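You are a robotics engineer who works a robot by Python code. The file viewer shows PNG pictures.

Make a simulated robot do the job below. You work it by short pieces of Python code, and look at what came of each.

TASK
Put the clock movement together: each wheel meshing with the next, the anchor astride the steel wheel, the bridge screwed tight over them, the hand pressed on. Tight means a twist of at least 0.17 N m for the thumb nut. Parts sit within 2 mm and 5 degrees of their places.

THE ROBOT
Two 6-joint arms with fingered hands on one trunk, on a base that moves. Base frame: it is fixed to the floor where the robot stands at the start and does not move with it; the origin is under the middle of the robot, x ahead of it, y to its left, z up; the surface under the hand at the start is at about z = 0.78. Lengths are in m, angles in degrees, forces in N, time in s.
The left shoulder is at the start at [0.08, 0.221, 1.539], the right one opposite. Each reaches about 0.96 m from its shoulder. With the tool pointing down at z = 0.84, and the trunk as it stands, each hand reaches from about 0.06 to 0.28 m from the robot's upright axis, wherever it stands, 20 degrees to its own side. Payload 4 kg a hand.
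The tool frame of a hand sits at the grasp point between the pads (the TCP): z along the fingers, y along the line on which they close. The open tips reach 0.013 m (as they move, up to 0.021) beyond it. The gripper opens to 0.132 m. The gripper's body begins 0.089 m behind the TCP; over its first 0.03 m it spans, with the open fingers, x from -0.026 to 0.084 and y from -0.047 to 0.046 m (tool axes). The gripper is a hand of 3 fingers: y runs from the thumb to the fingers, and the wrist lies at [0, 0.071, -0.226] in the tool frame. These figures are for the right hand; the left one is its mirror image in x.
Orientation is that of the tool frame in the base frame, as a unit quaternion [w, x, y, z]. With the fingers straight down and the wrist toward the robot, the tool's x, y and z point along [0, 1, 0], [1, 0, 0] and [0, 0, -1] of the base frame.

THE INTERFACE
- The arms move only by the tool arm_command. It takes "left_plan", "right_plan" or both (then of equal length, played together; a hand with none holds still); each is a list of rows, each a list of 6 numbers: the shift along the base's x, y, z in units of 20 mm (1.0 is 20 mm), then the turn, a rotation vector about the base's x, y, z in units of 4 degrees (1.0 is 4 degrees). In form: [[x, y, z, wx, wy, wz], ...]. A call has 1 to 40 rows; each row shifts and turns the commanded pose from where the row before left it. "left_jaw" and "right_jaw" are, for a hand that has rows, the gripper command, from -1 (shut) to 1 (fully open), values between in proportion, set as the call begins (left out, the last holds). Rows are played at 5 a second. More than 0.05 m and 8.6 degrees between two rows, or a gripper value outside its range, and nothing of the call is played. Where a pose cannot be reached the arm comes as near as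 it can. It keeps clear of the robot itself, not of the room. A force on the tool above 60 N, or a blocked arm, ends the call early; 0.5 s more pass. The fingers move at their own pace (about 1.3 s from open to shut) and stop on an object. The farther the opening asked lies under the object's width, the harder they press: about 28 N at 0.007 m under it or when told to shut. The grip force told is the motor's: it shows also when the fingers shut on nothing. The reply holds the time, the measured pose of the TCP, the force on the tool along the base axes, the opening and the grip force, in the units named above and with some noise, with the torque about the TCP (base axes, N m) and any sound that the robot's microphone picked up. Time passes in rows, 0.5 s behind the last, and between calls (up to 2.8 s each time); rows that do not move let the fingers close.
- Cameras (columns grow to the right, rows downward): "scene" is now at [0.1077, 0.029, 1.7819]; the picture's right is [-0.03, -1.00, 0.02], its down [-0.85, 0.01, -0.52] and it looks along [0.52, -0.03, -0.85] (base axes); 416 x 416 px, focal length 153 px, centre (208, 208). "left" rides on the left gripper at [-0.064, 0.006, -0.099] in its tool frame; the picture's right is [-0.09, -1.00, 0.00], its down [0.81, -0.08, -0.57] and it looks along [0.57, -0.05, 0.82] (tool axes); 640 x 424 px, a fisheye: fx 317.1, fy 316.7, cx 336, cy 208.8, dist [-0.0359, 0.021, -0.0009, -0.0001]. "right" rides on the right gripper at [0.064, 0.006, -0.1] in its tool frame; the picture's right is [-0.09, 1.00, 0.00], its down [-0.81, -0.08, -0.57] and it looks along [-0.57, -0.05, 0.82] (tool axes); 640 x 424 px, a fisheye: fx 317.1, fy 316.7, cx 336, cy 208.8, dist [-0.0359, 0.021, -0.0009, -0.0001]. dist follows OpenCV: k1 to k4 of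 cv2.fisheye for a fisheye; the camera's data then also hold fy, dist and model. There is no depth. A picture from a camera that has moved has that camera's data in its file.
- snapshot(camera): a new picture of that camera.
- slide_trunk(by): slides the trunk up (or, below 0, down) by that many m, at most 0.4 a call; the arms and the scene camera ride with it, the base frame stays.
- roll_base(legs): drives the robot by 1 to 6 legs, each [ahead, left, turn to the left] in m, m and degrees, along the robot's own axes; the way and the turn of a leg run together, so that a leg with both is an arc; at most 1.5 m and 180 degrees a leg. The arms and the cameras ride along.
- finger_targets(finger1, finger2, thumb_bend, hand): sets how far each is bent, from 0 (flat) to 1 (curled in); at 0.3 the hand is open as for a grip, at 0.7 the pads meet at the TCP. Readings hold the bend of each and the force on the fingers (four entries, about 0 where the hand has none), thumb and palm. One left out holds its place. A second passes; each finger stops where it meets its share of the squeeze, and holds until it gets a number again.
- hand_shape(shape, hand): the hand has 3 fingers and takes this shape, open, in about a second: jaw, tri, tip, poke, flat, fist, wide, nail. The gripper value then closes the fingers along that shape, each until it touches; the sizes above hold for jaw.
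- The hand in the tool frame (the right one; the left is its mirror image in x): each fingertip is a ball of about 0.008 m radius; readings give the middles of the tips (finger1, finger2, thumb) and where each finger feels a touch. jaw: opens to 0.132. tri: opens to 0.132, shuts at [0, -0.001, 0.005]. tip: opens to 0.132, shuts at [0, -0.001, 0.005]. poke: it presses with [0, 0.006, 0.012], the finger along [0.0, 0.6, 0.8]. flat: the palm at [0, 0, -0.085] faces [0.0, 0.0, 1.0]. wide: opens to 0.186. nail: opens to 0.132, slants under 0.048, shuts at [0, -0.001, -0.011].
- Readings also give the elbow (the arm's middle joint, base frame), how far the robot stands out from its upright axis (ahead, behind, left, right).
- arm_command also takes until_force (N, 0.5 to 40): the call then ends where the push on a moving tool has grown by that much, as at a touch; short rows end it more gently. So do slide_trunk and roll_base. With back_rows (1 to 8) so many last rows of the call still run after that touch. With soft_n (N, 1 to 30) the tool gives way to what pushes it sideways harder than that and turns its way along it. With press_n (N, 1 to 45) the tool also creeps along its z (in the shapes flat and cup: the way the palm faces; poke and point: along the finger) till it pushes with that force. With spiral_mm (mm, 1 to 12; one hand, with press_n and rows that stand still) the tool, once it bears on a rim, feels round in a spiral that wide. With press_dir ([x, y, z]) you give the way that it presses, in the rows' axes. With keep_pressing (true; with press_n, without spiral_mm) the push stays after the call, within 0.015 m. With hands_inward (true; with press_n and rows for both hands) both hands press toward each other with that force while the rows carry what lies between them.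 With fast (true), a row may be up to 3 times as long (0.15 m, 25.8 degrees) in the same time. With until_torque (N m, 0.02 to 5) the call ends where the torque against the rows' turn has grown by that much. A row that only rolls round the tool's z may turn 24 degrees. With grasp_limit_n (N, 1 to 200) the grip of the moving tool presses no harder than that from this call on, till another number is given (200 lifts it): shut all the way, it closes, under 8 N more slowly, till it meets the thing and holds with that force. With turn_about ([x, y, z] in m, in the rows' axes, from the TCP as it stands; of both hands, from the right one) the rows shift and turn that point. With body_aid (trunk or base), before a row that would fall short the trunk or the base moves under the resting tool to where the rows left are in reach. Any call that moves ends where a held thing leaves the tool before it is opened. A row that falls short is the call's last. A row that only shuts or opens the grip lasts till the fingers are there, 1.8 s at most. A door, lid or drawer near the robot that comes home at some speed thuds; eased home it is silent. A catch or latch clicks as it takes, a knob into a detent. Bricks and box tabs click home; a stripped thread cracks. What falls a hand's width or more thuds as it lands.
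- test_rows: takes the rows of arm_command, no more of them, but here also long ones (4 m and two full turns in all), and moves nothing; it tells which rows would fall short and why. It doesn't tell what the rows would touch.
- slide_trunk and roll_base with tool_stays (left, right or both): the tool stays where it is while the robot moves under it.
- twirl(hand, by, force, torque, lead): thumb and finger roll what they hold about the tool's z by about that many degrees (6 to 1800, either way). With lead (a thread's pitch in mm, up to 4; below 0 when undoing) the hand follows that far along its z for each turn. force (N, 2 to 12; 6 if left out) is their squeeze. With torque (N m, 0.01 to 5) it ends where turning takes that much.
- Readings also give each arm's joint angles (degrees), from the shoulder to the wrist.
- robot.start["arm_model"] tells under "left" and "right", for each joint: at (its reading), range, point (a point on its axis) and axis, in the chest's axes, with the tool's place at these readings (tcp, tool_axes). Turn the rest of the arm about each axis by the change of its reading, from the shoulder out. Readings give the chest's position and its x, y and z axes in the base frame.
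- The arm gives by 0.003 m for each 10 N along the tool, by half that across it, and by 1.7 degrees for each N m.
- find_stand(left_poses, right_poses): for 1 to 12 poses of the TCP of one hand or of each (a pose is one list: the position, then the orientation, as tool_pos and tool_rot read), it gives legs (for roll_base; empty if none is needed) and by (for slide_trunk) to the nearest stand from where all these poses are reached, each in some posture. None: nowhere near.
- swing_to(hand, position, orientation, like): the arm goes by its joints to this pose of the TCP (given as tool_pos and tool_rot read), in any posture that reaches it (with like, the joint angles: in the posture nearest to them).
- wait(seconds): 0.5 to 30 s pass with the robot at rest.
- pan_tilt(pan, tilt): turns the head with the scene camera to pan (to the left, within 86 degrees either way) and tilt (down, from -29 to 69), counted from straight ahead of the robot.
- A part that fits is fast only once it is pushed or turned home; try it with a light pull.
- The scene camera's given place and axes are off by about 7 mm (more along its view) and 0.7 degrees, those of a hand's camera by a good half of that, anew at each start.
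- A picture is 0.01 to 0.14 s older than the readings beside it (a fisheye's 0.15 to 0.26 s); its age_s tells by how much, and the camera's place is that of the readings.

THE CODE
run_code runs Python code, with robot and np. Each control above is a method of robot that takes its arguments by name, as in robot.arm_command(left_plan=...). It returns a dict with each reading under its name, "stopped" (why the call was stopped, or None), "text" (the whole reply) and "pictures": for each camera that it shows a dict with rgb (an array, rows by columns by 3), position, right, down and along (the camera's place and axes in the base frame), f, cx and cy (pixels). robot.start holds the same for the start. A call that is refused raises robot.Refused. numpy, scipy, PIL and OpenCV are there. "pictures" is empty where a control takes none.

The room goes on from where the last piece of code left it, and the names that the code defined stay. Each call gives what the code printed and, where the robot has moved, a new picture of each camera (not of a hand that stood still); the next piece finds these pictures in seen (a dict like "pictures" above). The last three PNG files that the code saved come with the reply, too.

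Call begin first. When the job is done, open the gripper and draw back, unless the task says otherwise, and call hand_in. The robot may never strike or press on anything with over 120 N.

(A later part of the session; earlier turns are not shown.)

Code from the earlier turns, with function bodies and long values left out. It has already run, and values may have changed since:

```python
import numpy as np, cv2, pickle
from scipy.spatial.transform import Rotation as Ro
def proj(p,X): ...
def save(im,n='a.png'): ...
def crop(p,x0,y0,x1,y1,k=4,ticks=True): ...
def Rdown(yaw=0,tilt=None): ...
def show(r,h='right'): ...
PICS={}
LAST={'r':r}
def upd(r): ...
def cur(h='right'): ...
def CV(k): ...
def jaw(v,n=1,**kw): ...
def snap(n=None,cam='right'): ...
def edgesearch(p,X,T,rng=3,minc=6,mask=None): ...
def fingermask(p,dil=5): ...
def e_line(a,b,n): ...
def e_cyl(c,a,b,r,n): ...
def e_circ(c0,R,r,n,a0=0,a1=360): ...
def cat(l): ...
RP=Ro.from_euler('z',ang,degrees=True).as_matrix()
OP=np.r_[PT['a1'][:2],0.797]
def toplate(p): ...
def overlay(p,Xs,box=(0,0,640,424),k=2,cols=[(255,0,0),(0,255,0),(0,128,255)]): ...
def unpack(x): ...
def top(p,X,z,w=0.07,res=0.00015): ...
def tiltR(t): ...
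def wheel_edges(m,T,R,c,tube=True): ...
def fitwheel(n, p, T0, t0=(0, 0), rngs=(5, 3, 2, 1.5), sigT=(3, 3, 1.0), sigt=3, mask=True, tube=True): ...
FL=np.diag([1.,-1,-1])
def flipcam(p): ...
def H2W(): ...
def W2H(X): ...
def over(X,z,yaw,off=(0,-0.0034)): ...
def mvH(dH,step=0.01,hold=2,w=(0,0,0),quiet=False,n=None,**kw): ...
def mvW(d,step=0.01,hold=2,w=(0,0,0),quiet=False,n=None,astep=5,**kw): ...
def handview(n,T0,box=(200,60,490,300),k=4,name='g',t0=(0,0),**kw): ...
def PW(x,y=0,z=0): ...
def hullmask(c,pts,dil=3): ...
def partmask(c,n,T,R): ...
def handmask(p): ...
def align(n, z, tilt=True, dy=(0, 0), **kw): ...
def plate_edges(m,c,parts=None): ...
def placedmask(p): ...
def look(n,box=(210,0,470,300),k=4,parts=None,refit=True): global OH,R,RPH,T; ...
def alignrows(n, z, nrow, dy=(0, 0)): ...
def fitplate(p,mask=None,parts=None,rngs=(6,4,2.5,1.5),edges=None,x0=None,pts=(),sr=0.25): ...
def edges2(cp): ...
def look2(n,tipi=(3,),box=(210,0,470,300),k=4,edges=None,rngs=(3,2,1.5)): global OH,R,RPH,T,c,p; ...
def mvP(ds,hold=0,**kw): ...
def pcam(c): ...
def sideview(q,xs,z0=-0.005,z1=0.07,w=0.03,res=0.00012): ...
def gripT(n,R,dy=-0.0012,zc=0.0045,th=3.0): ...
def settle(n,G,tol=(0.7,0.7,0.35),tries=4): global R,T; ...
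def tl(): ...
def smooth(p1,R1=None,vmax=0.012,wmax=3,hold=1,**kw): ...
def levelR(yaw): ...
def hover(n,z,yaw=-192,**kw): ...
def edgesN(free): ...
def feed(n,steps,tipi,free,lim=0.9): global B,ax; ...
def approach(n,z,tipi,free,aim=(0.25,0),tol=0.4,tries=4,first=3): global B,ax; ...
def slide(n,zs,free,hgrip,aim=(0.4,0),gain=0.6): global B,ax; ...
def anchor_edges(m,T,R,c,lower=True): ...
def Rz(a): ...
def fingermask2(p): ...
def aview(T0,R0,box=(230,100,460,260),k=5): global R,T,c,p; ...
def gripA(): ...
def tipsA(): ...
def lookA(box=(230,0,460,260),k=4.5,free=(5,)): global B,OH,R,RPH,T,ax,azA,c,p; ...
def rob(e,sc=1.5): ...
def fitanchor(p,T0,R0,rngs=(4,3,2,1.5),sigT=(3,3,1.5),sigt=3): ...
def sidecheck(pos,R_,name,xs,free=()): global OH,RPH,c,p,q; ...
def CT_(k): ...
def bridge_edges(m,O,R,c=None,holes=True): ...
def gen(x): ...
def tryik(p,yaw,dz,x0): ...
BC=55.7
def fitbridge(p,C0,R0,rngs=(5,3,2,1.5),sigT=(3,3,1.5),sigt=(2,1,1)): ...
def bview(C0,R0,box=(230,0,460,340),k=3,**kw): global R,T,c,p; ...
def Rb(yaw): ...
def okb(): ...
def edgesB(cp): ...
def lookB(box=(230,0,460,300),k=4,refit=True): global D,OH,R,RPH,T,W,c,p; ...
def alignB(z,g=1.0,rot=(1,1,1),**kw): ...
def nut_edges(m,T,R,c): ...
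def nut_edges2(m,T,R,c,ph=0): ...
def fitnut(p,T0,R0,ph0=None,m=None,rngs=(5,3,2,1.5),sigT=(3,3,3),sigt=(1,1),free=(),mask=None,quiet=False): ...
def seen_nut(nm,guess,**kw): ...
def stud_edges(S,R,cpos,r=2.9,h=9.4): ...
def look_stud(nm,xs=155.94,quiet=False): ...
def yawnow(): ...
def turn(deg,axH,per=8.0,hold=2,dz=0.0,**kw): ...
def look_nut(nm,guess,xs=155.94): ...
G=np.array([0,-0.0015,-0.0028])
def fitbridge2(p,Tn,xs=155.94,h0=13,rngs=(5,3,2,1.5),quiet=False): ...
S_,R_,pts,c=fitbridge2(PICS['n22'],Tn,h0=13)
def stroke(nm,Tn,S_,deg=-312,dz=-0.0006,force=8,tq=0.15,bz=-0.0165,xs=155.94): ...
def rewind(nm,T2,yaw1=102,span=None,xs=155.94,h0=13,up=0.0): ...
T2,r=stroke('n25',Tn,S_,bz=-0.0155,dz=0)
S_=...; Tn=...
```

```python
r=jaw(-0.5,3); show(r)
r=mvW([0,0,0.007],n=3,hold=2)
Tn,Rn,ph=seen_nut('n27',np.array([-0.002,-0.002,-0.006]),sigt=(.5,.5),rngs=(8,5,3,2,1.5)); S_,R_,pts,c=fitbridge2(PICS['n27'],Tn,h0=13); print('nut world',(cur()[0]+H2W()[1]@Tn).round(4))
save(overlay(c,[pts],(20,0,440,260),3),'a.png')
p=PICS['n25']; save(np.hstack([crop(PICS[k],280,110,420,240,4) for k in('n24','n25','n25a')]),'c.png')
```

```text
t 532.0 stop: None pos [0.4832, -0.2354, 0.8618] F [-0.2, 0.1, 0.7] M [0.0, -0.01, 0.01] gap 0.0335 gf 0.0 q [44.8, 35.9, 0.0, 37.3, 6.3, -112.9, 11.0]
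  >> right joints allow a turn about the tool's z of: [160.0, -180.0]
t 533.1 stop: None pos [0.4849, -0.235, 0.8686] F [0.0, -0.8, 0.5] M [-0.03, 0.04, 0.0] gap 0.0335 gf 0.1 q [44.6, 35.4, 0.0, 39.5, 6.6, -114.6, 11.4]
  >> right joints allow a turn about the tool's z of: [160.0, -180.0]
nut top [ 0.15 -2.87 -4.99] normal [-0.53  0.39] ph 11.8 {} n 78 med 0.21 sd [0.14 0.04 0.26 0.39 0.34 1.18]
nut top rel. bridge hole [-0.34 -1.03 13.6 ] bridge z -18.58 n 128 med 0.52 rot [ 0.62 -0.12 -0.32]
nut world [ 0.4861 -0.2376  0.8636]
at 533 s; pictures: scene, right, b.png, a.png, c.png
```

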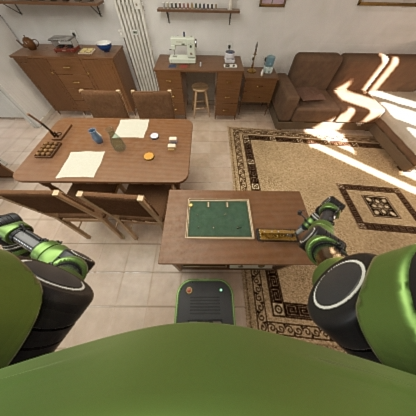

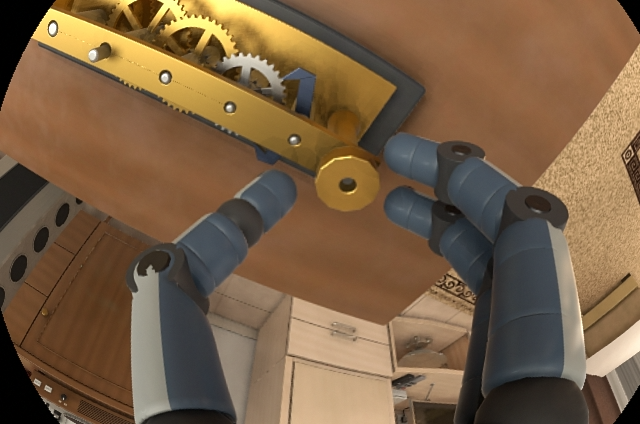

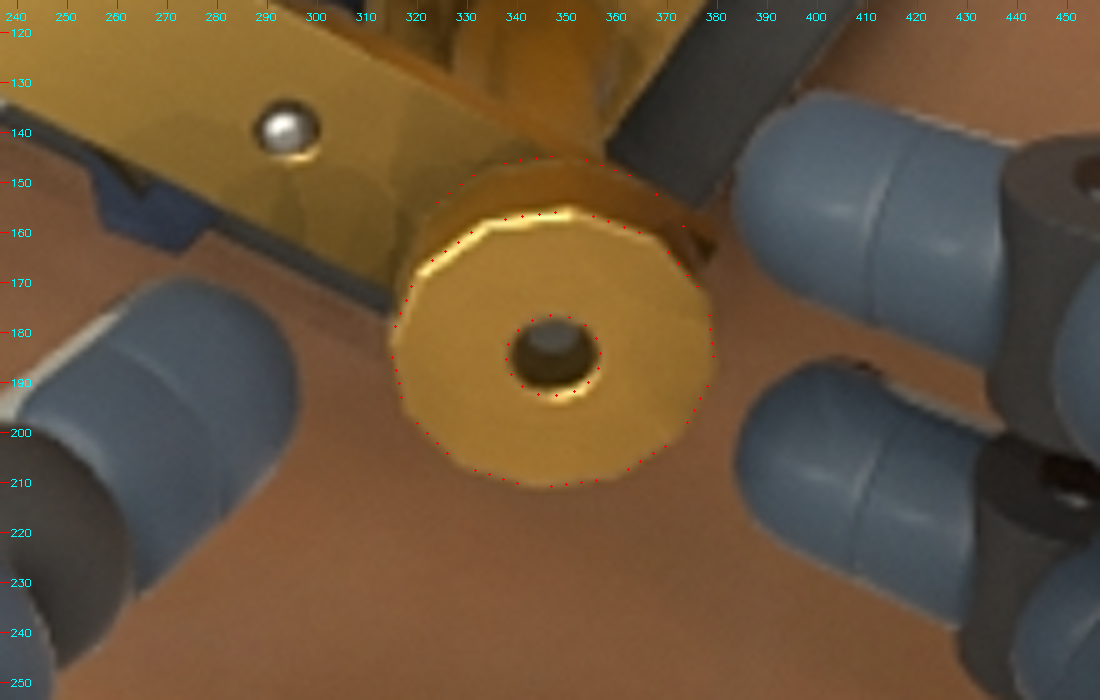

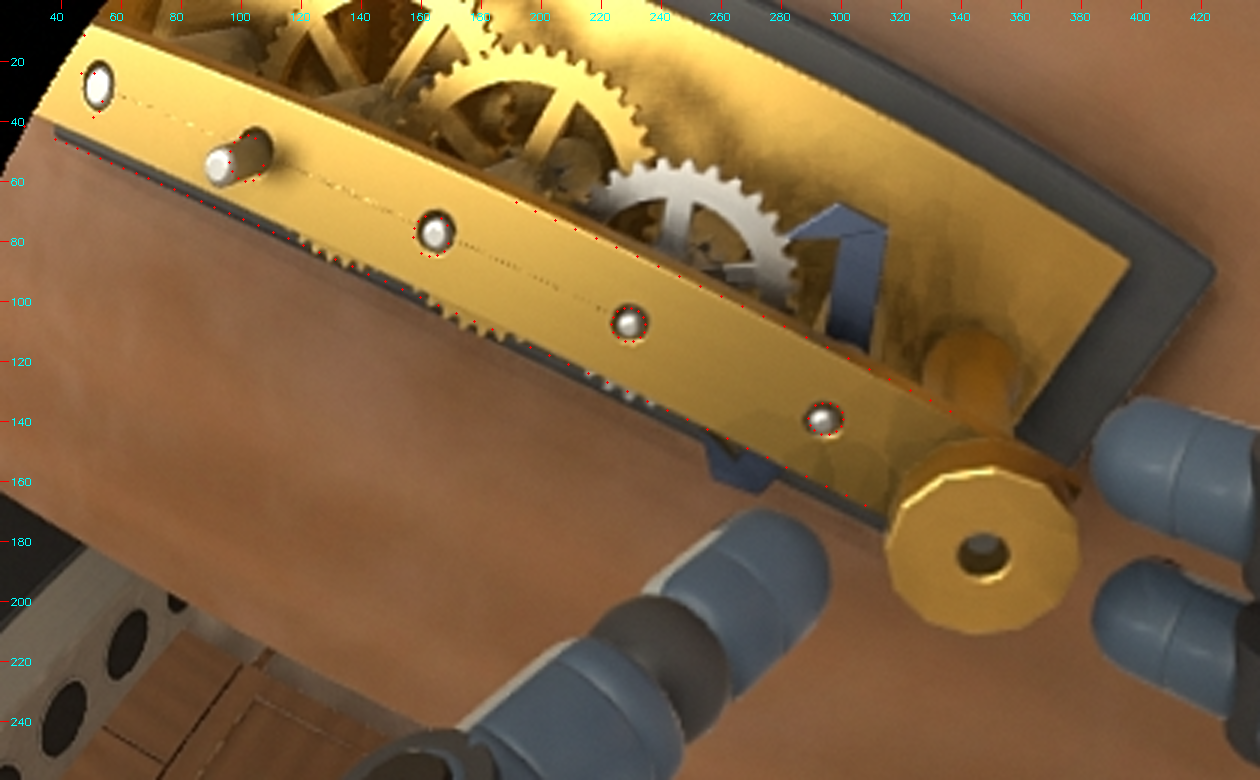

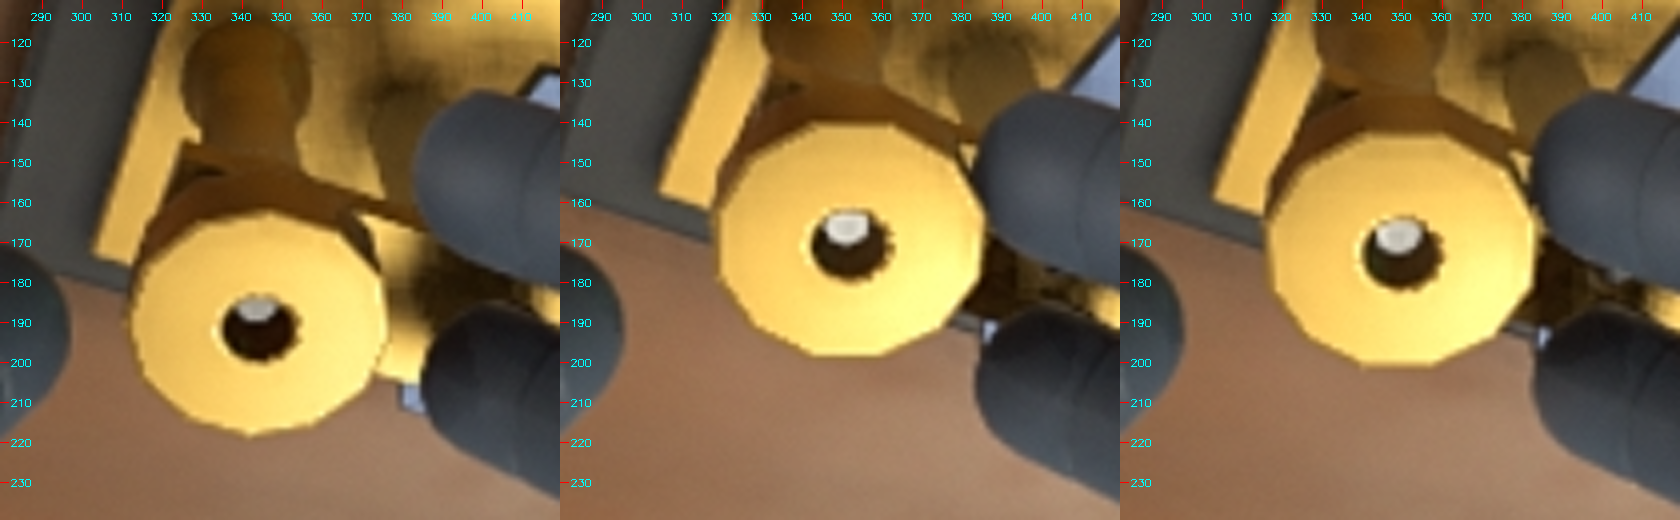

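```python
r=mvW([0,0,0.03],step=0.008,hold=0,quiet=True)
r=turn((78-yawnow())%360,np.array([0,-0.002]),per=8.5,hold=2)
p=snap('n28'); RH=p['tR']@FL
C0=RH.T@(PW(BC,0,51.1)-p['tp']); R0=RH.T@RP
CB,RB,pts,c=fitbridge(p,C0,R0,rngs=(12,8,5,3,2,1.5),sigT=(8,8,1.5),sigt=(1,1,3))
print('bridge centre world',p['tp']+RH@CB,'was',PW(BC,0,51.1),'az',np.degrees(np.arctan2(*(RH@RB)[[1,0],0])),np.degrees(np.arctan2(RP[1,0],RP[0,0])))
save(overlay(c,[pts],(280,30,640,210),4),'a.png')
```

```text
t 537.6 stop: None pos [0.4851, -0.239, 0.8721] F [0.0, -0.3, -0.1] M [0.02, -0.02, 0.03] gap 0.0334 gf 0.0 q [37.6, 11.5, 0.0, 77.2, -33.7, -65.3, -119.3]
  >> right joints allow a turn about the tool's z of: [300.0, -40.0]
  yaw 78.3 ff [0.0, 0.0, 0.0, 0.0, 0.1, 0.0] meanF [0.06, 0.28, 0.22]
bridge top centre [  -1.92 -102.62  -22.86] normal [-0.96  0.19] az 89.25 n 121 med 0.17 sd [0.1  0.12 0.18 0.19 0.46 0.11]
bridge centre world [ 0.508  -0.139   0.8492] was [ 0.5112 -0.1408  0.8481] az -102.45014819396435 -102.2436529823733
at 538 s; pictures: scene, right, a.png
```

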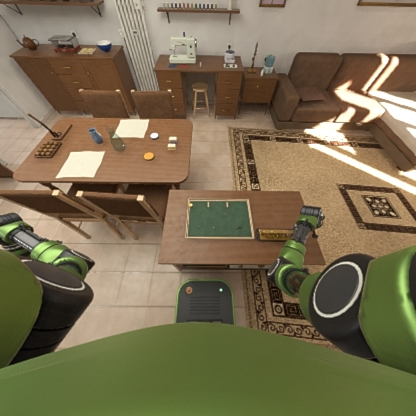

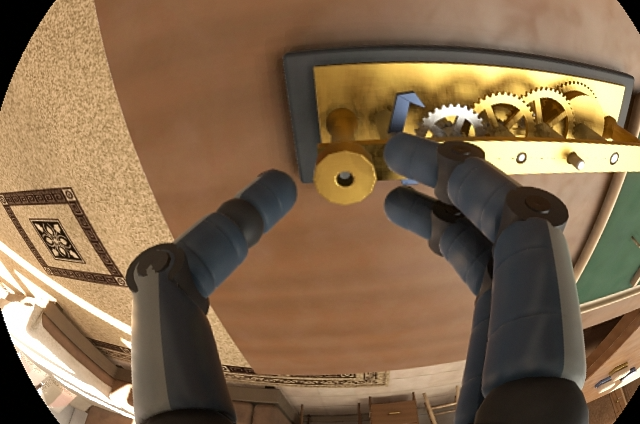

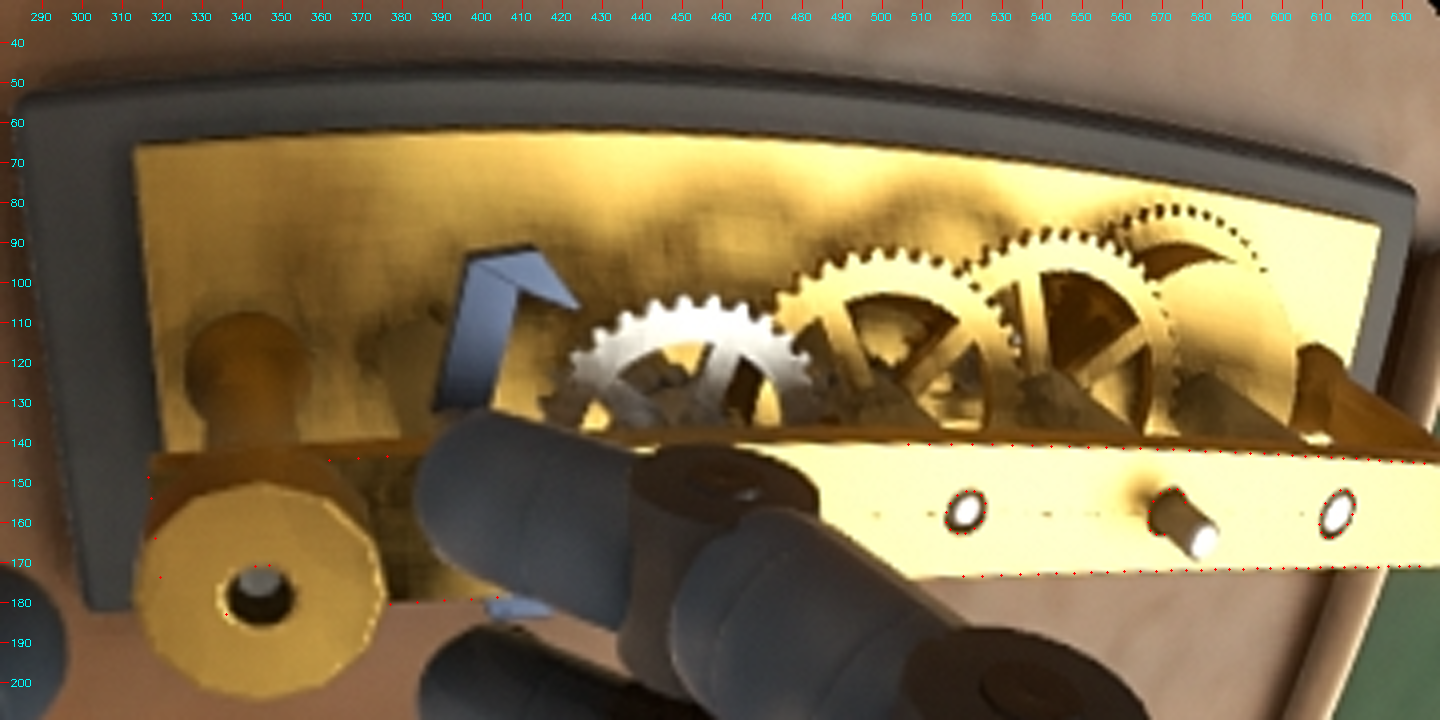

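```python
OP0=OP.copy(); RP0=RP.copy()
def reg(p,CB,RB):
    global OP,RP
    RH=p['tR']@FL; az=np.arctan2(*(RH@RB)[[1,0],0]); RP=Ro.from_euler('z',az).as_matrix()
    Cw=p['tp']+RH@CB; o=Cw-RP[:,0]*BC/1000; OP=np.r_[o[:2],OP[2]]; print('OP',OP.round(4),'az',round(np.degrees(az),2))
reg(p,CB,RB)
r=upd(robot.slide_trunk(by=0.015,tool_stays='right')); show(r)
def locate(nm,xs=155.94,h0=11,guess=None):
    p=snap(nm); RH=p['tR']@FL
    g=RH.T@(PW(xs,0,51.9+h0)-p['tp']) if guess is None else guess
    Tn,Rn,ph,pts,c=fitnut(p,g,RH.T,sigt=(.5,.5),rngs=(9,5,3,2,1.5),sigT=(4,4,1.5))
    S_,R_,pts2,c=fitbridge2(p,Tn,xs=xs,h0=h0)
    uv=proj(c,Tn)[0]; b=(int(uv[0]-110),int(uv[1]-70),int(uv[0]+110),int(uv[1]+70)); save(overlay(c,[pts,pts2],b,5),'b.png')
    print('  world nut',(p['tp']+RH@Tn).round(4),'bridge z',round((p['tp']+RH@S_)[2],4),'dev from guess',((Tn-g)*1000).round(1))
    assert np.linalg.norm(Tn-g)<0.004 and abs((p['tp']+RH@S_)[2]-0.849)<0.002,'fit doubtful'
    return Tn,S_,ph
Tn,S_,ph=locate('n29')
```

```text
OP [ 0.52   -0.0846  0.797 ] az -102.45
t 538.7 stop: None pos [0.4852, -0.239, 0.872] F [0.8, 0.2, -0.5] M [-0.01, -0.04, 0.02] gap 0.0334 gf 0.0 q [37.6, 11.8, 0.0, 74.6, -34.3, -63.4, -117.8]
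nut top [ -0.81  -2.28 -11.11] normal [-0.73  0.4 ] ph 12.4 {} n 79 med 0.17 sd [0.15 0.04 0.29 0.39 0.34 1.28]
nut top rel. bridge hole [ 0.17 -0.13 12.07] bridge z -23.18 n 114 med 0.14 rot [-0.18 -0.17 -0.81]
  world nut [ 0.4866 -0.237   0.8609] bridge z 0.8488 dev from guess [-0.2  0.1  1. ]
at 539 s; pictures: scene, left, b.png
```

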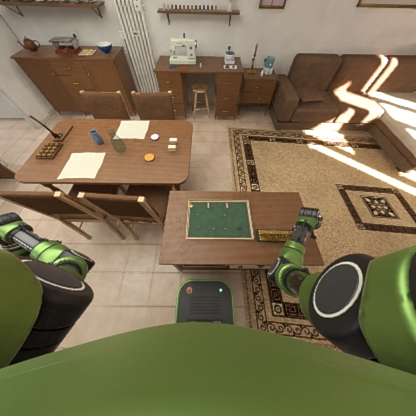

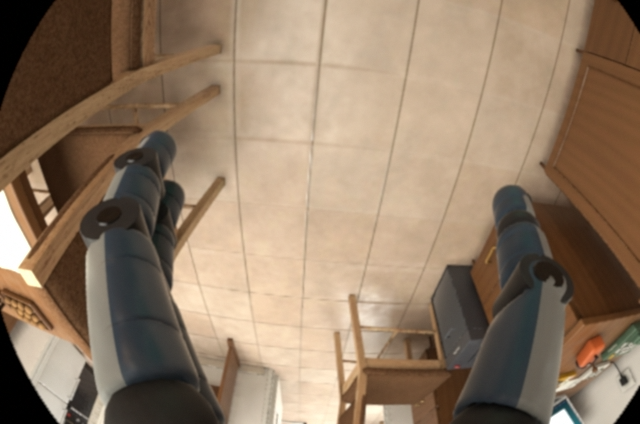

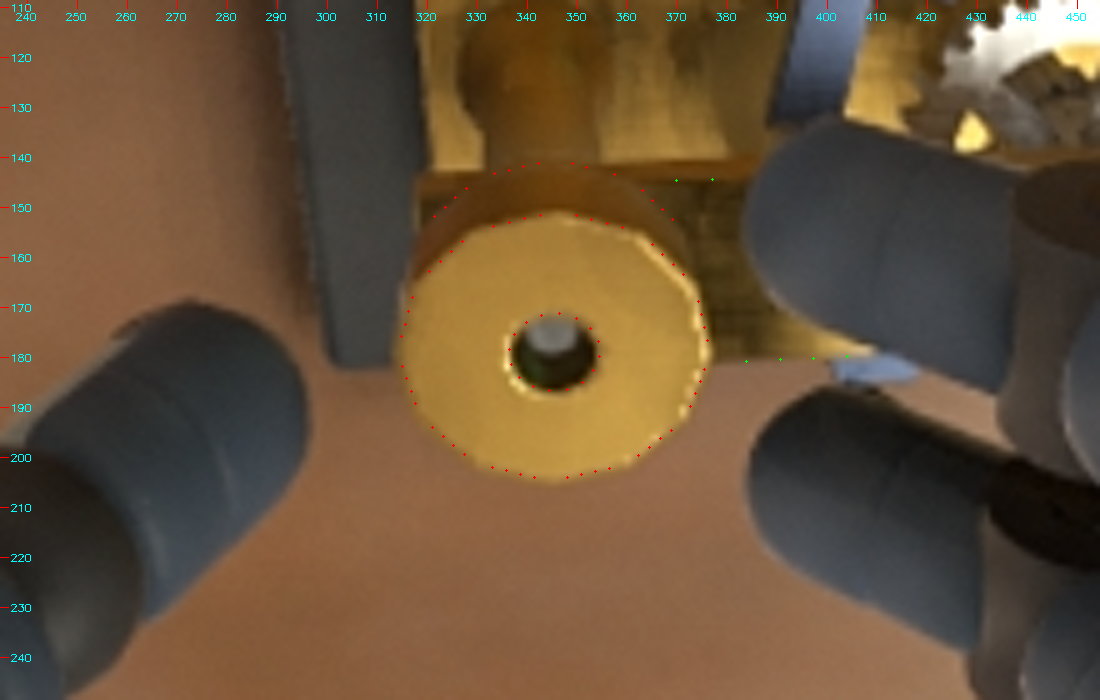

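```python
def place(nm,Tn,S_,bz,xs=155.94,tol=0.0007):
    for k in range(3):
        d=np.r_[Tn[:2]-G[:2],S_[2]-bz]
        if k and np.abs(d).max()<tol: break
        h0=(Tn-S_)[2]*1000
        mvH(d,step=0.003,hold=2,quiet=True); assert not LAST['r']['stopped'],LAST['r']['stopped']
        Tn,S_,ph=locate(nm+'a',xs,h0,guess=Tn-d)
    return Tn,S_,ph
def stroke(nm,Tn,S_,deg=-288,dz=0,force=8,tq=0.15,bz=-0.017,xs=155.94):
    T1,S1,ph=place(nm,Tn,S_,bz,xs)
    r=jaw(-1,8,grasp_limit_n=force); print('  grip',r['right_grasp_force'],r['right_finger forces'],r['right_mean force'],r.get('right_touch'))
    assert all(t is not None for t in r['right_touch']) and np.linalg.norm(r['right_mean force'])<3.5,'grip doubtful'
    r=turn(deg,T1,per=8.4,dz=dz,until_torque=tq); print('  ',r.get('right_touch'))
    T2,_,ph2=seen_nut(nm+'b',T1,sigt=(.5,.5),quiet=True); print('  T2',(T2*1000).round(2),'phase',round(ph%30,1),round(ph2%30,1))
    return T2,r
def rewind(nm,T2,yaw1=78,xs=155.94,h0=11,up=0.005,span=None):
    r=jaw(-0.5,3)
    r=mvW([0,0,up],n=2,hold=1,quiet=True); assert not r['stopped'],r['stopped']
    r=turn((yaw1-yawnow())%360 if span is None else span,T2,per=8.5,hold=2); assert not r['stopped']
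    return locate(nm,xs,h0)
T2,r=stroke('n29',Tn,S_)
if not r['stopped']: Tn,S_,ph=rewind('n30',T2)
```

```text
nut top [ 0.43 -1.62 -3.94] normal [-0.97  0.54] ph 12.7 {} n 79 med 0.24 sd [0.15 0.04 0.27 0.39 0.33 1.27]
nut top rel. bridge hole [ 0.35 -0.59 12.69] bridge z -16.63 n 107 med 0.15 rot [-0.09 -0.   -0.74]
  world nut [ 0.4858 -0.2377  0.8623] bridge z 0.8497 dev from guess [ 0.4 -0.1  1. ]
  grip 8.1 [3.7, 2.7, 0.1, 0.0, 8.3, 0.1] [-0.39, -1.0, 0.0] [[0.0084, 0.0101, 0.0053], [-0.0068, 0.0114, 0.0051], [-0.0021, -0.0115, 0.0041]]
t 544.1 stop: stopped in row 5 (right hand): the torque grew by the amount asked; the commanded pose is now the measured one pos [0.4835, -0.2381, 0.8649] F [-1.1, -0.5, 0.7] M [0.04, -0.01, 0.11] gap 0.0164 gf 8.0 q [35.6, 18.9, 0.0, 63.3, -40.6, -83.1, -85.0]
  >> right joints allow a turn about the tool's z of: [270.0, -70.0]
  >> stopped in row 5 (right hand): the torque grew by the amount asked; the commanded pose is now the measured one
  yaw 43.3 ff [7.4, 3.5, 0.0, 0.0, 7.5, 0.1] meanF None
   [[0.0067, 0.0112, 0.0045], [-0.0088, 0.0108, 0.0037], [0.001, -0.0101, 0.0037]]
  T2 [-0.9  -1.79 -2.6 ] phase 12.7 26.1
at 544 s; pictures: scene, right, b.png
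```

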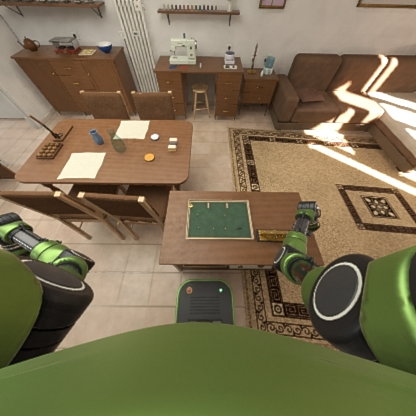

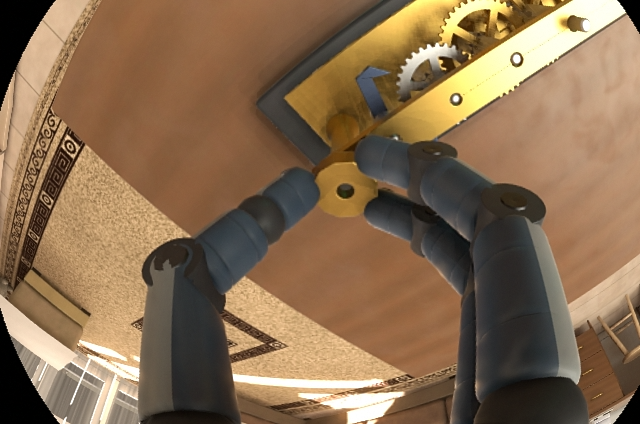

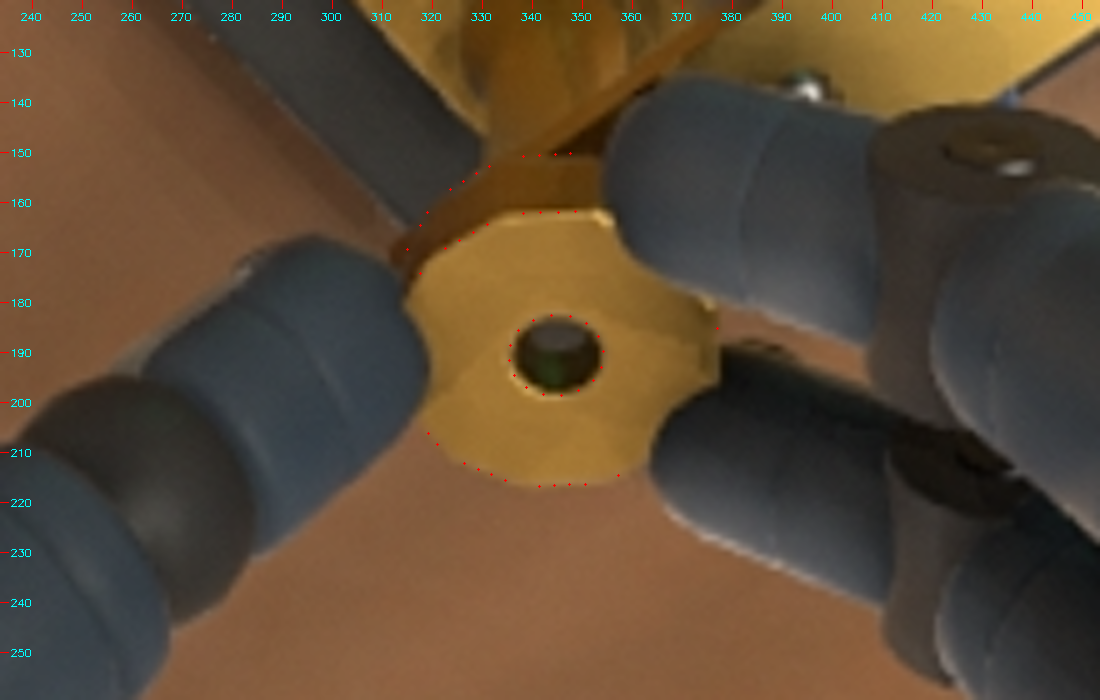

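```python
def torq(n=4):
    M=[];F=[]
    for i in range(n):
        r=upd(robot.wait(seconds=0.5)); M.append(r['right_moment']); F.append(r['right_mean force'])
    print('  Mz',[m[2] for m in M],'mean M',np.mean(M,0).round(3),'F',np.mean(F,0).round(2)); return np.mean(M,0)
torq(3)
r=jaw(-0.5,3)
r=mvW([0,0,0.005],n=2,hold=1)
r=turn(-8-yawnow(),T2,per=8,hold=2)
Tn,S_,ph=locate('n31',h0=12)
T1,S1,ph=place('n31',Tn,S_,-0.015)
M0=torq(5)
```

```text
Mz [0.1, 0.14, 0.08] mean M [0.023 0.    0.107] F [-0.7   0.54  0.44]
t 548.3 stop: None pos [0.4847, -0.2393, 0.8702] F [-0.4, 0.0, 0.5] M [0.01, -0.01, 0.0] gap 0.033 gf 0.1 q [35.6, 18.7, 0.0, 64.4, -40.5, -83.8, -85.4]
  >> right joints allow a turn about the tool's z of: [270.0, -70.0]
t 550.5 stop: None pos [0.4849, -0.2365, 0.8706] F [0.1, 0.2, -0.6] M [0.04, -0.03, -0.01] gap 0.033 gf 0.1 q [38.0, 30.7, 0.0, 45.6, -27.2, -106.3, -42.2]
  >> right joints allow a turn about the tool's z of: [220.0, -120.0]
  yaw -7.9 ff [0.0, 0.0, 0.0, 0.0, 0.1, 0.0] meanF [0.01, 0.3, 0.02]
nut top [ 0.8  -1.88 -7.65] normal [-0.09  0.24] ph 27.0 {} n 80 med 0.18 sd [0.13 0.04 0.25 0.39 0.33 1.18]
nut top rel. bridge hole [-0.02 -0.45 13.63] bridge z -21.28 n 64 med 0.45 rot [ 0.03  0.09 -0.99]
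  world nut [ 0.4868 -0.2361  0.8629] bridge z 0.8493 dev from guess [ 0.8 -0.3  2. ]
nut top [-0.45 -2.15 -0.49] normal [0.2  0.37] ph 27.4 {} n 80 med 0.22 sd [0.13 0.04 0.23 0.37 0.32 1.15]
nut top rel. bridge hole [-0.37 -0.69 14.36] bridge z -14.85 n 60 med 0.39 rot [ 0.05 -0.02 -0.89]
  world nut [ 0.4864 -0.238   0.8633] bridge z 0.8489 dev from guess [-0.5 -0.7  0.9]
  Mz [0.05, 0.0, -0.01, 0.01, 0.01] mean M [-0.008  0.002  0.012] F [0.09 0.17 0.09]
at 554 s; pictures: scene, right, b.png
```

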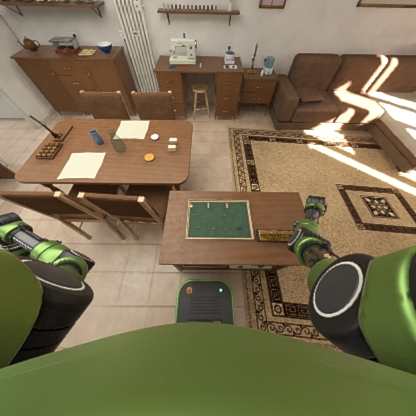

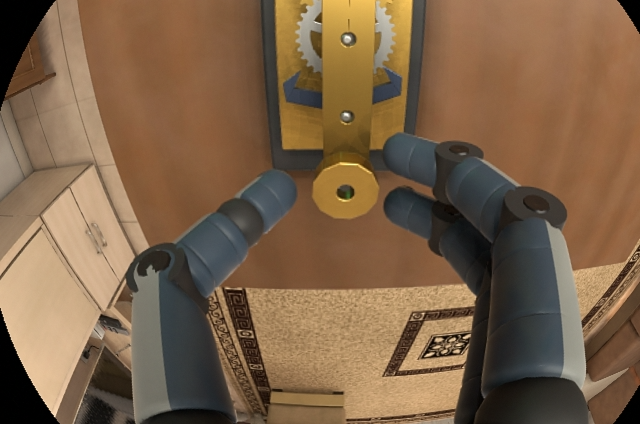

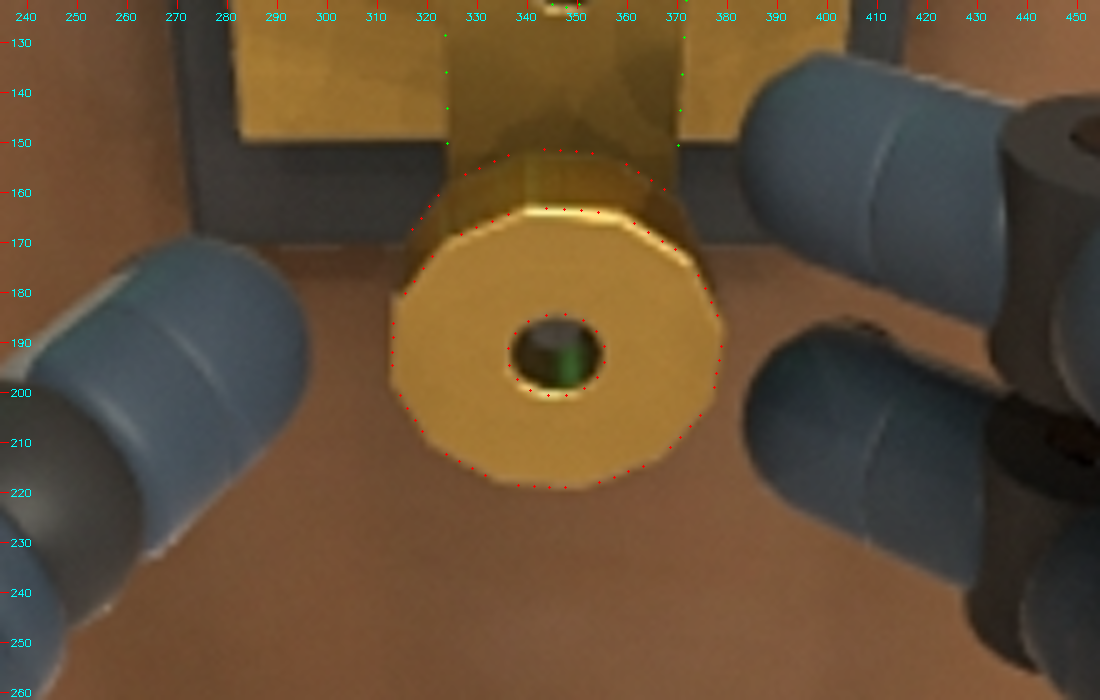

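```python
r=mvW([0,0,0.012],n=2,hold=0); assert not r['stopped']
r=turn(78-yawnow(),np.array([0,0]),per=8,hold=0)
r=mvW([0,0,0.035],step=0.012,hold=1); assert not r['stopped']
Rs=Ro.from_rotvec(-np.radians(40)*Rdown(78)[:,1]).as_matrix()@Rdown(78); print(Rs.round(3))
Rs2=Ro.from_rotvec(np.radians(40)*Rdown(78)[:,1]).as_matrix()@Rdown(78); print(Rs2.round(3))
```

```text
t 555.0 stop: None pos [0.4834, -0.2369, 0.8756] F [-0.3, 0.0, 0.3] M [-0.01, 0.02, -0.01] gap 0.033 gf 0.1 q [37.9, 30.1, 0.0, 47.5, -27.3, -107.4, -42.8]
  >> right joints allow a turn about the tool's z of: [220.0, -120.0]
t 557.6 stop: None pos [0.4835, -0.2373, 0.8757] F [0.3, -1.7, -0.3] M [0.0, 0.04, 0.0] gap 0.033 gf 0.0 q [37.3, 11.4, 0.0, 75.5, -34.5, -64.3, -117.7]
  >> right joints allow a turn about the tool's z of: [300.0, -40.0]
  yaw 77.9 ff [0.0, 0.0, 0.0, 0.0, 0.1, 0.1] meanF None
t 558.7 stop: None pos [0.4849, -0.2369, 0.9097] F [-0.3, -1.1, 0.5] M [-0.03, -0.01, 0.01] gap 0.033 gf 0.0 q [37.3, 10.7, 0.0, 82.4, -33.0, -69.4, -121.2]
  >> right joints allow a turn about the tool's z of: [90.0, -40.0]
[[-0.749  0.208  0.629]
 [ 0.159  0.978 -0.134]
 [-0.643  0.    -0.766]]
[[-0.749  0.208 -0.629]
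 [ 0.159  0.978  0.134]
 [ 0.643 -0.    -0.766]]
at 559 s; pictures: scene, right
```

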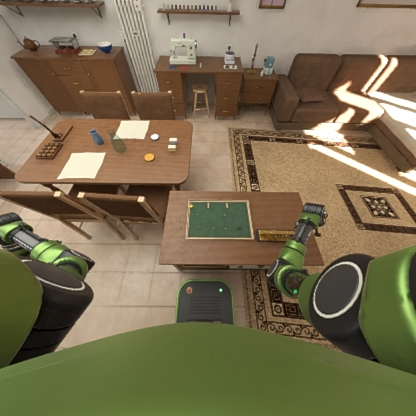

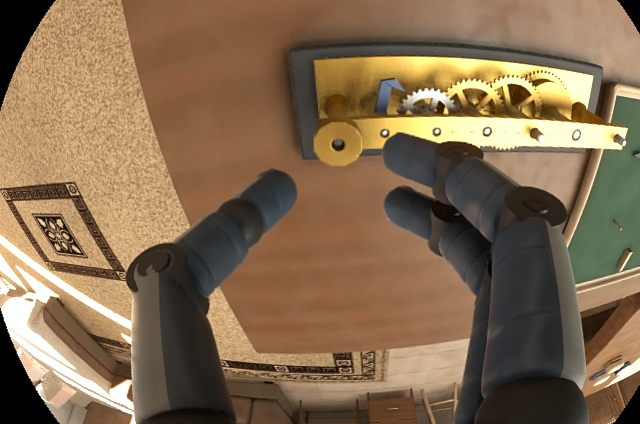

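```python
r=jaw(0.2,2)
q=PW(155.94,-75,0); q[2]=0.91
r=smooth(q,Rs,vmax=0.02,wmax=5,hold=0)
q[2]=0.832
r=smooth(q,Rs,vmax=0.012,hold=2,until_force=5)
p=snap('side1'); print(p['position'])
uv=proj(p,PW(155.94,0,55))[0]; print(uv)
b=(int(uv[0]-50),int(uv[1]-35),int(uv[0]+70),int(uv[1]+35)); save(crop(p['rgb'],*b,10)[::-1,::-1].copy(),'b.png')
```

```text
t 562.4 stop: None pos [0.4123, -0.2199, 0.9116] F [0.2, 0.2, 0.4] M [0.0, 0.0, 0.01] gap 0.0785 gf 0.1 q [62.3, -10.7, 0.0, 97.3, 14.0, -33.6, -144.7]
  >> right joints allow a turn about the tool's z of: [340.0, -10.0]
t 566.3 stop: None pos [0.4135, -0.2214, 0.8299] F [0.7, -0.1, -0.2] M [0.03, -0.03, 0.01] gap 0.0785 gf 0.0 q [62.1, -7.0, 0.0, 79.8, 22.0, -20.4, -153.6]
  >> right joints allow a turn about the tool's z of: [0.0, 0.0]
[ 0.3052 -0.1908  0.8648]
[345.2236 269.5804]
at 566 s; pictures: scene, right, b.png
```

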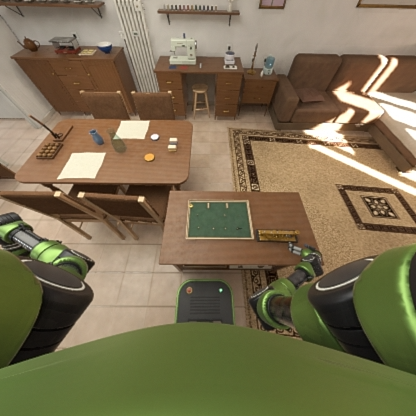

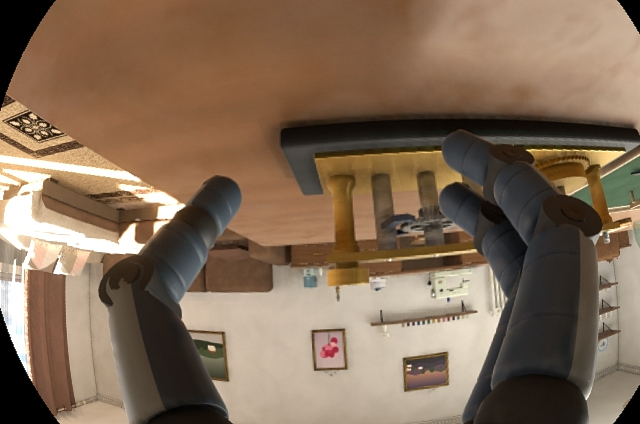

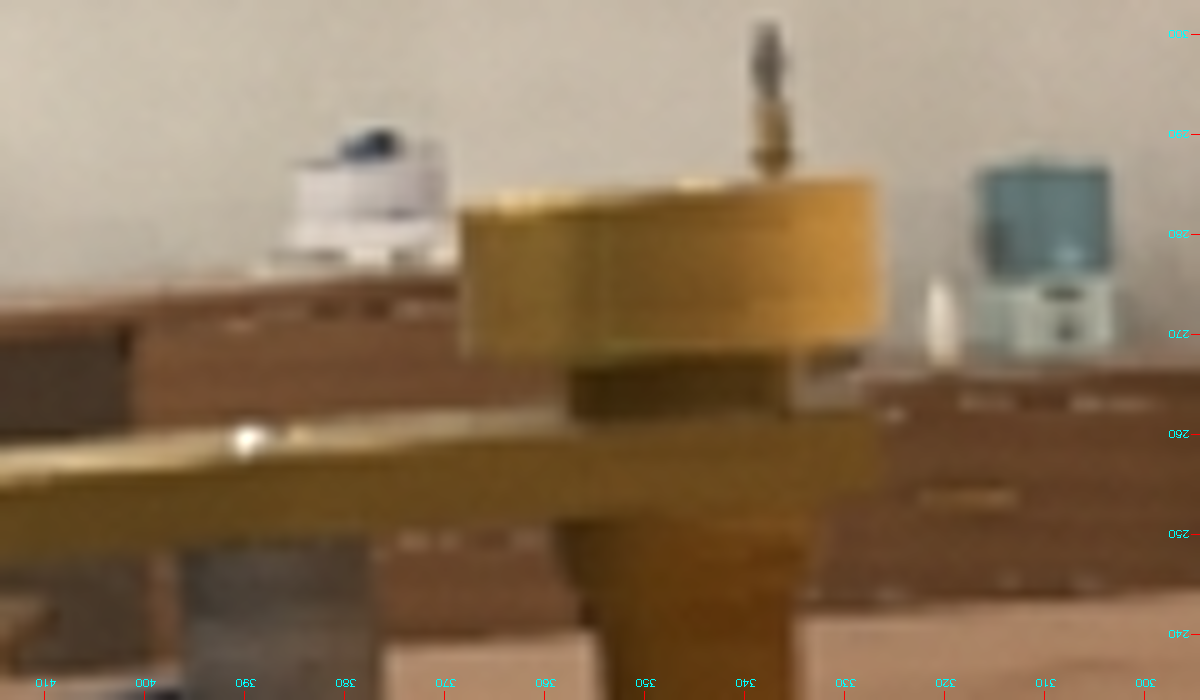

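```python
q=cur()[0].copy(); q[2]=0.91
r=smooth(q,Rs,vmax=0.015,hold=0)
r=smooth(over(PW(155.94,0,0),0.895,78,off=G[:2]),Rdown(78),vmax=0.02,wmax=5,hold=0)
r=jaw(-0.5,2)
r=mvW([0,0,0.872-cur()[0][2]],step=0.008,hold=0)
r=turn(-8-yawnow(),G,per=8,hold=2)
Tn,S_,ph=locate('n32',h0=13)
T1,S1,ph=place('n32',Tn,S_,-0.0155)
M0=torq(4)
```

```text
t 568.3 stop: None pos [0.4131, -0.2198, 0.9108] F [0.9, -0.2, -0.4] M [0.02, -0.01, -0.01] gap 0.0785 gf 0.1 q [62.1, -10.8, 0.0, 97.5, 13.5, -33.6, -144.0]
  >> right joints allow a turn about the tool's z of: [340.0, -10.0]
t 571.0 stop: None pos [0.4862, -0.2385, 0.8959] F [0.3, -0.8, 0.2] M [-0.04, -0.01, -0.01] gap 0.0785 gf 0.1 q [37.2, 11.7, 0.0, 78.7, -33.6, -67.7, -119.9]
  >> right joints allow a turn about the tool's z of: [100.0, -40.0]
t 573.9 stop: None pos [0.4858, -0.239, 0.8715] F [0.9, 0.6, 0.3] M [0.0, 0.01, -0.02] gap 0.034 gf 0.1 q [37.3, 12.4, 0.0, 73.7, -34.6, -64.1, -117.3]
  >> right joints allow a turn about the tool's z of: [300.0, -40.0]
t 576.9 stop: None pos [0.4846, -0.2378, 0.8709] F [-1.1, 0.2, 0.8] M [-0.03, -0.02, -0.04] gap 0.034 gf 0.1 q [38.3, 30.8, 0.0, 45.8, -26.5, -106.4, -42.6]
  >> right joints allow a turn about the tool's z of: [220.0, -120.0]
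  yaw -8.0 ff [0.0, 0.0, 0.1, 0.1, 0.0, 0.0] meanF [0.08, 0.13, -0.23]
nut top [ 0.52 -0.72 -9.11] normal [ 0.57 -0.28] ph 27.1 {} n 80 med 0.22 sd [0.14 0.04 0.26 0.39 0.34 1.2 ]
nut top rel. bridge hole [-0.19 -0.58 14.2 ] bridge z -23.31 n 64 med 0.4 rot [ 0.03  0.13 -1.04]
  world nut [ 0.4854 -0.2374  0.8618] bridge z 0.8476 dev from guess [-0.7  0.9 -0.1]
nut top [-0.26 -0.87 -1.18] normal [ 0.81 -0.35] ph 27.4 {} n 80 med 0.16 sd [0.13 0.04 0.23 0.37 0.32 1.12]
nut top rel. bridge hole [-0.43 -0.56 14.29] bridge z -15.47 n 61 med 0.41 rot [ 0.06  0.14 -1.09]
  world nut [ 0.4853 -0.2377  0.862 ] bridge z 0.8477 dev from guess [-0.3  0.6  0.1]
  Mz [-0.02, 0.01, -0.02, -0.03] mean M [ 0.015 -0.005 -0.015] F [-0.15 -0.04 -0.19]
at 580 s; pictures: scene, right, b.png
```

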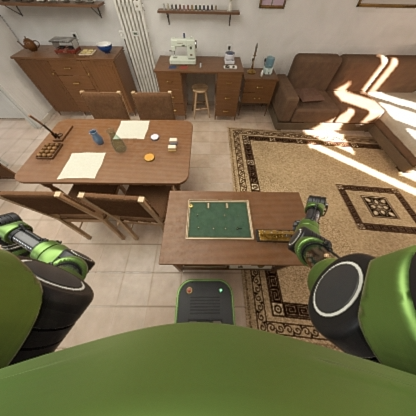

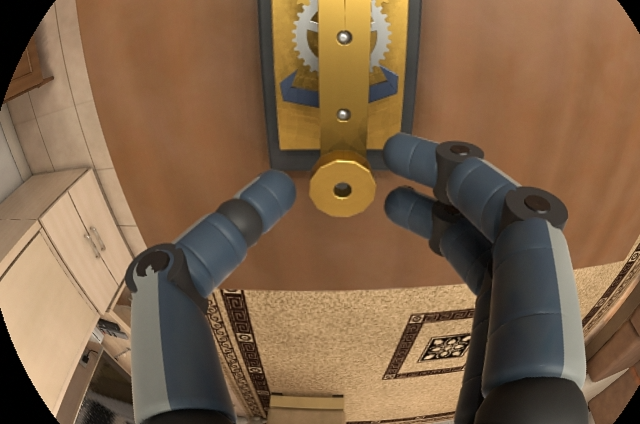

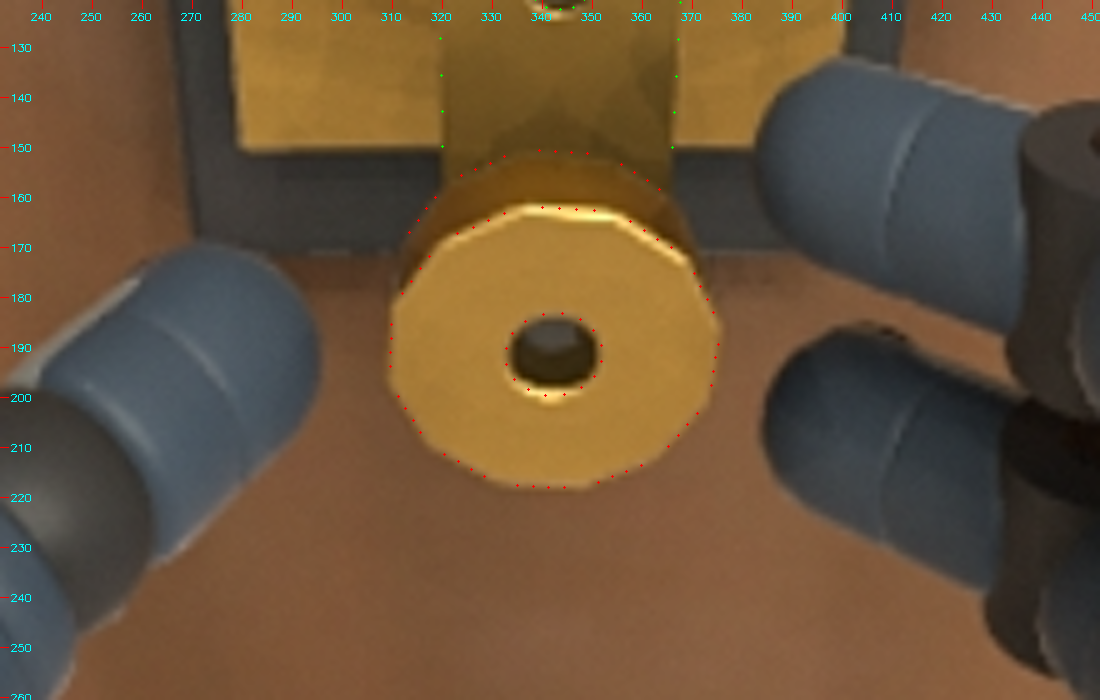

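```python
r=jaw(-1,10,grasp_limit_n=20); print('  grip',r['right_grasp_force'],r['right_finger forces'],r['right_mean force'],r.get('right_touch'))
M1=torq(3)
def nutang(nm,T,xs=155.94):
    Tn,Rn,ph=seen_nut(nm,T,sigt=(.5,.5),quiet=True)
    print('  nut',(Tn*1000).round(2),'phase in hand',round(ph%30,1),'yaw',round(yawnow(),1))
    return Tn,ph
Ta,pha=nutang('n33',T1)
r=turn(-30,Ta,per=1.5,hold=0,until_torque=0.2); print(r.get('right_touch'))
M2=torq(4)
Tb,phb=nutang('n34',Ta)
```

```text
grip 20.3 [8.6, 9.7, 0.0, 0.0, 19.2, 0.0] [-0.33, -0.38, 0.11] [[0.0066, 0.0122, 0.0041], [-0.0089, 0.0097, 0.004], [0.001, -0.0107, 0.0033]]
  Mz [0.08, 0.08, 0.12] mean M [ 0.003 -0.003  0.093] F [-2.51 -2.19  0.12]
  nut [-0.02 -1.37 -1.01] phase in hand 26.8 yaw -7.9
t 589.4 stop: None pos [0.4855, -0.2367, 0.8654] F [-0.4, 1.2, -0.1] M [-0.03, -0.02, 0.1] gap 0.0173 gf 20.4 q [41.4, 37.0, 0.0, 33.5, -10.4, -109.0, -15.3]
  >> right joints allow a turn about the tool's z of: [190.0, -150.0]
  yaw -37.9 ff [10.3, 9.9, 0.1, 0.1, 16.2, 0.0] meanF None
[[0.0088, 0.0088, 0.0042], [-0.0094, 0.0101, 0.0047], [-0.0007, -0.0121, 0.0035]]
  Mz [0.15, 0.14, 0.16, 0.14] mean M [-0.028  0.015  0.148] F [ 0.26  0.68 -0.08]
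  nut [-0.79 -0.81 -1.34] phase in hand 9.3 yaw -37.9
at 591 s; pictures: scene, right, b.png
```

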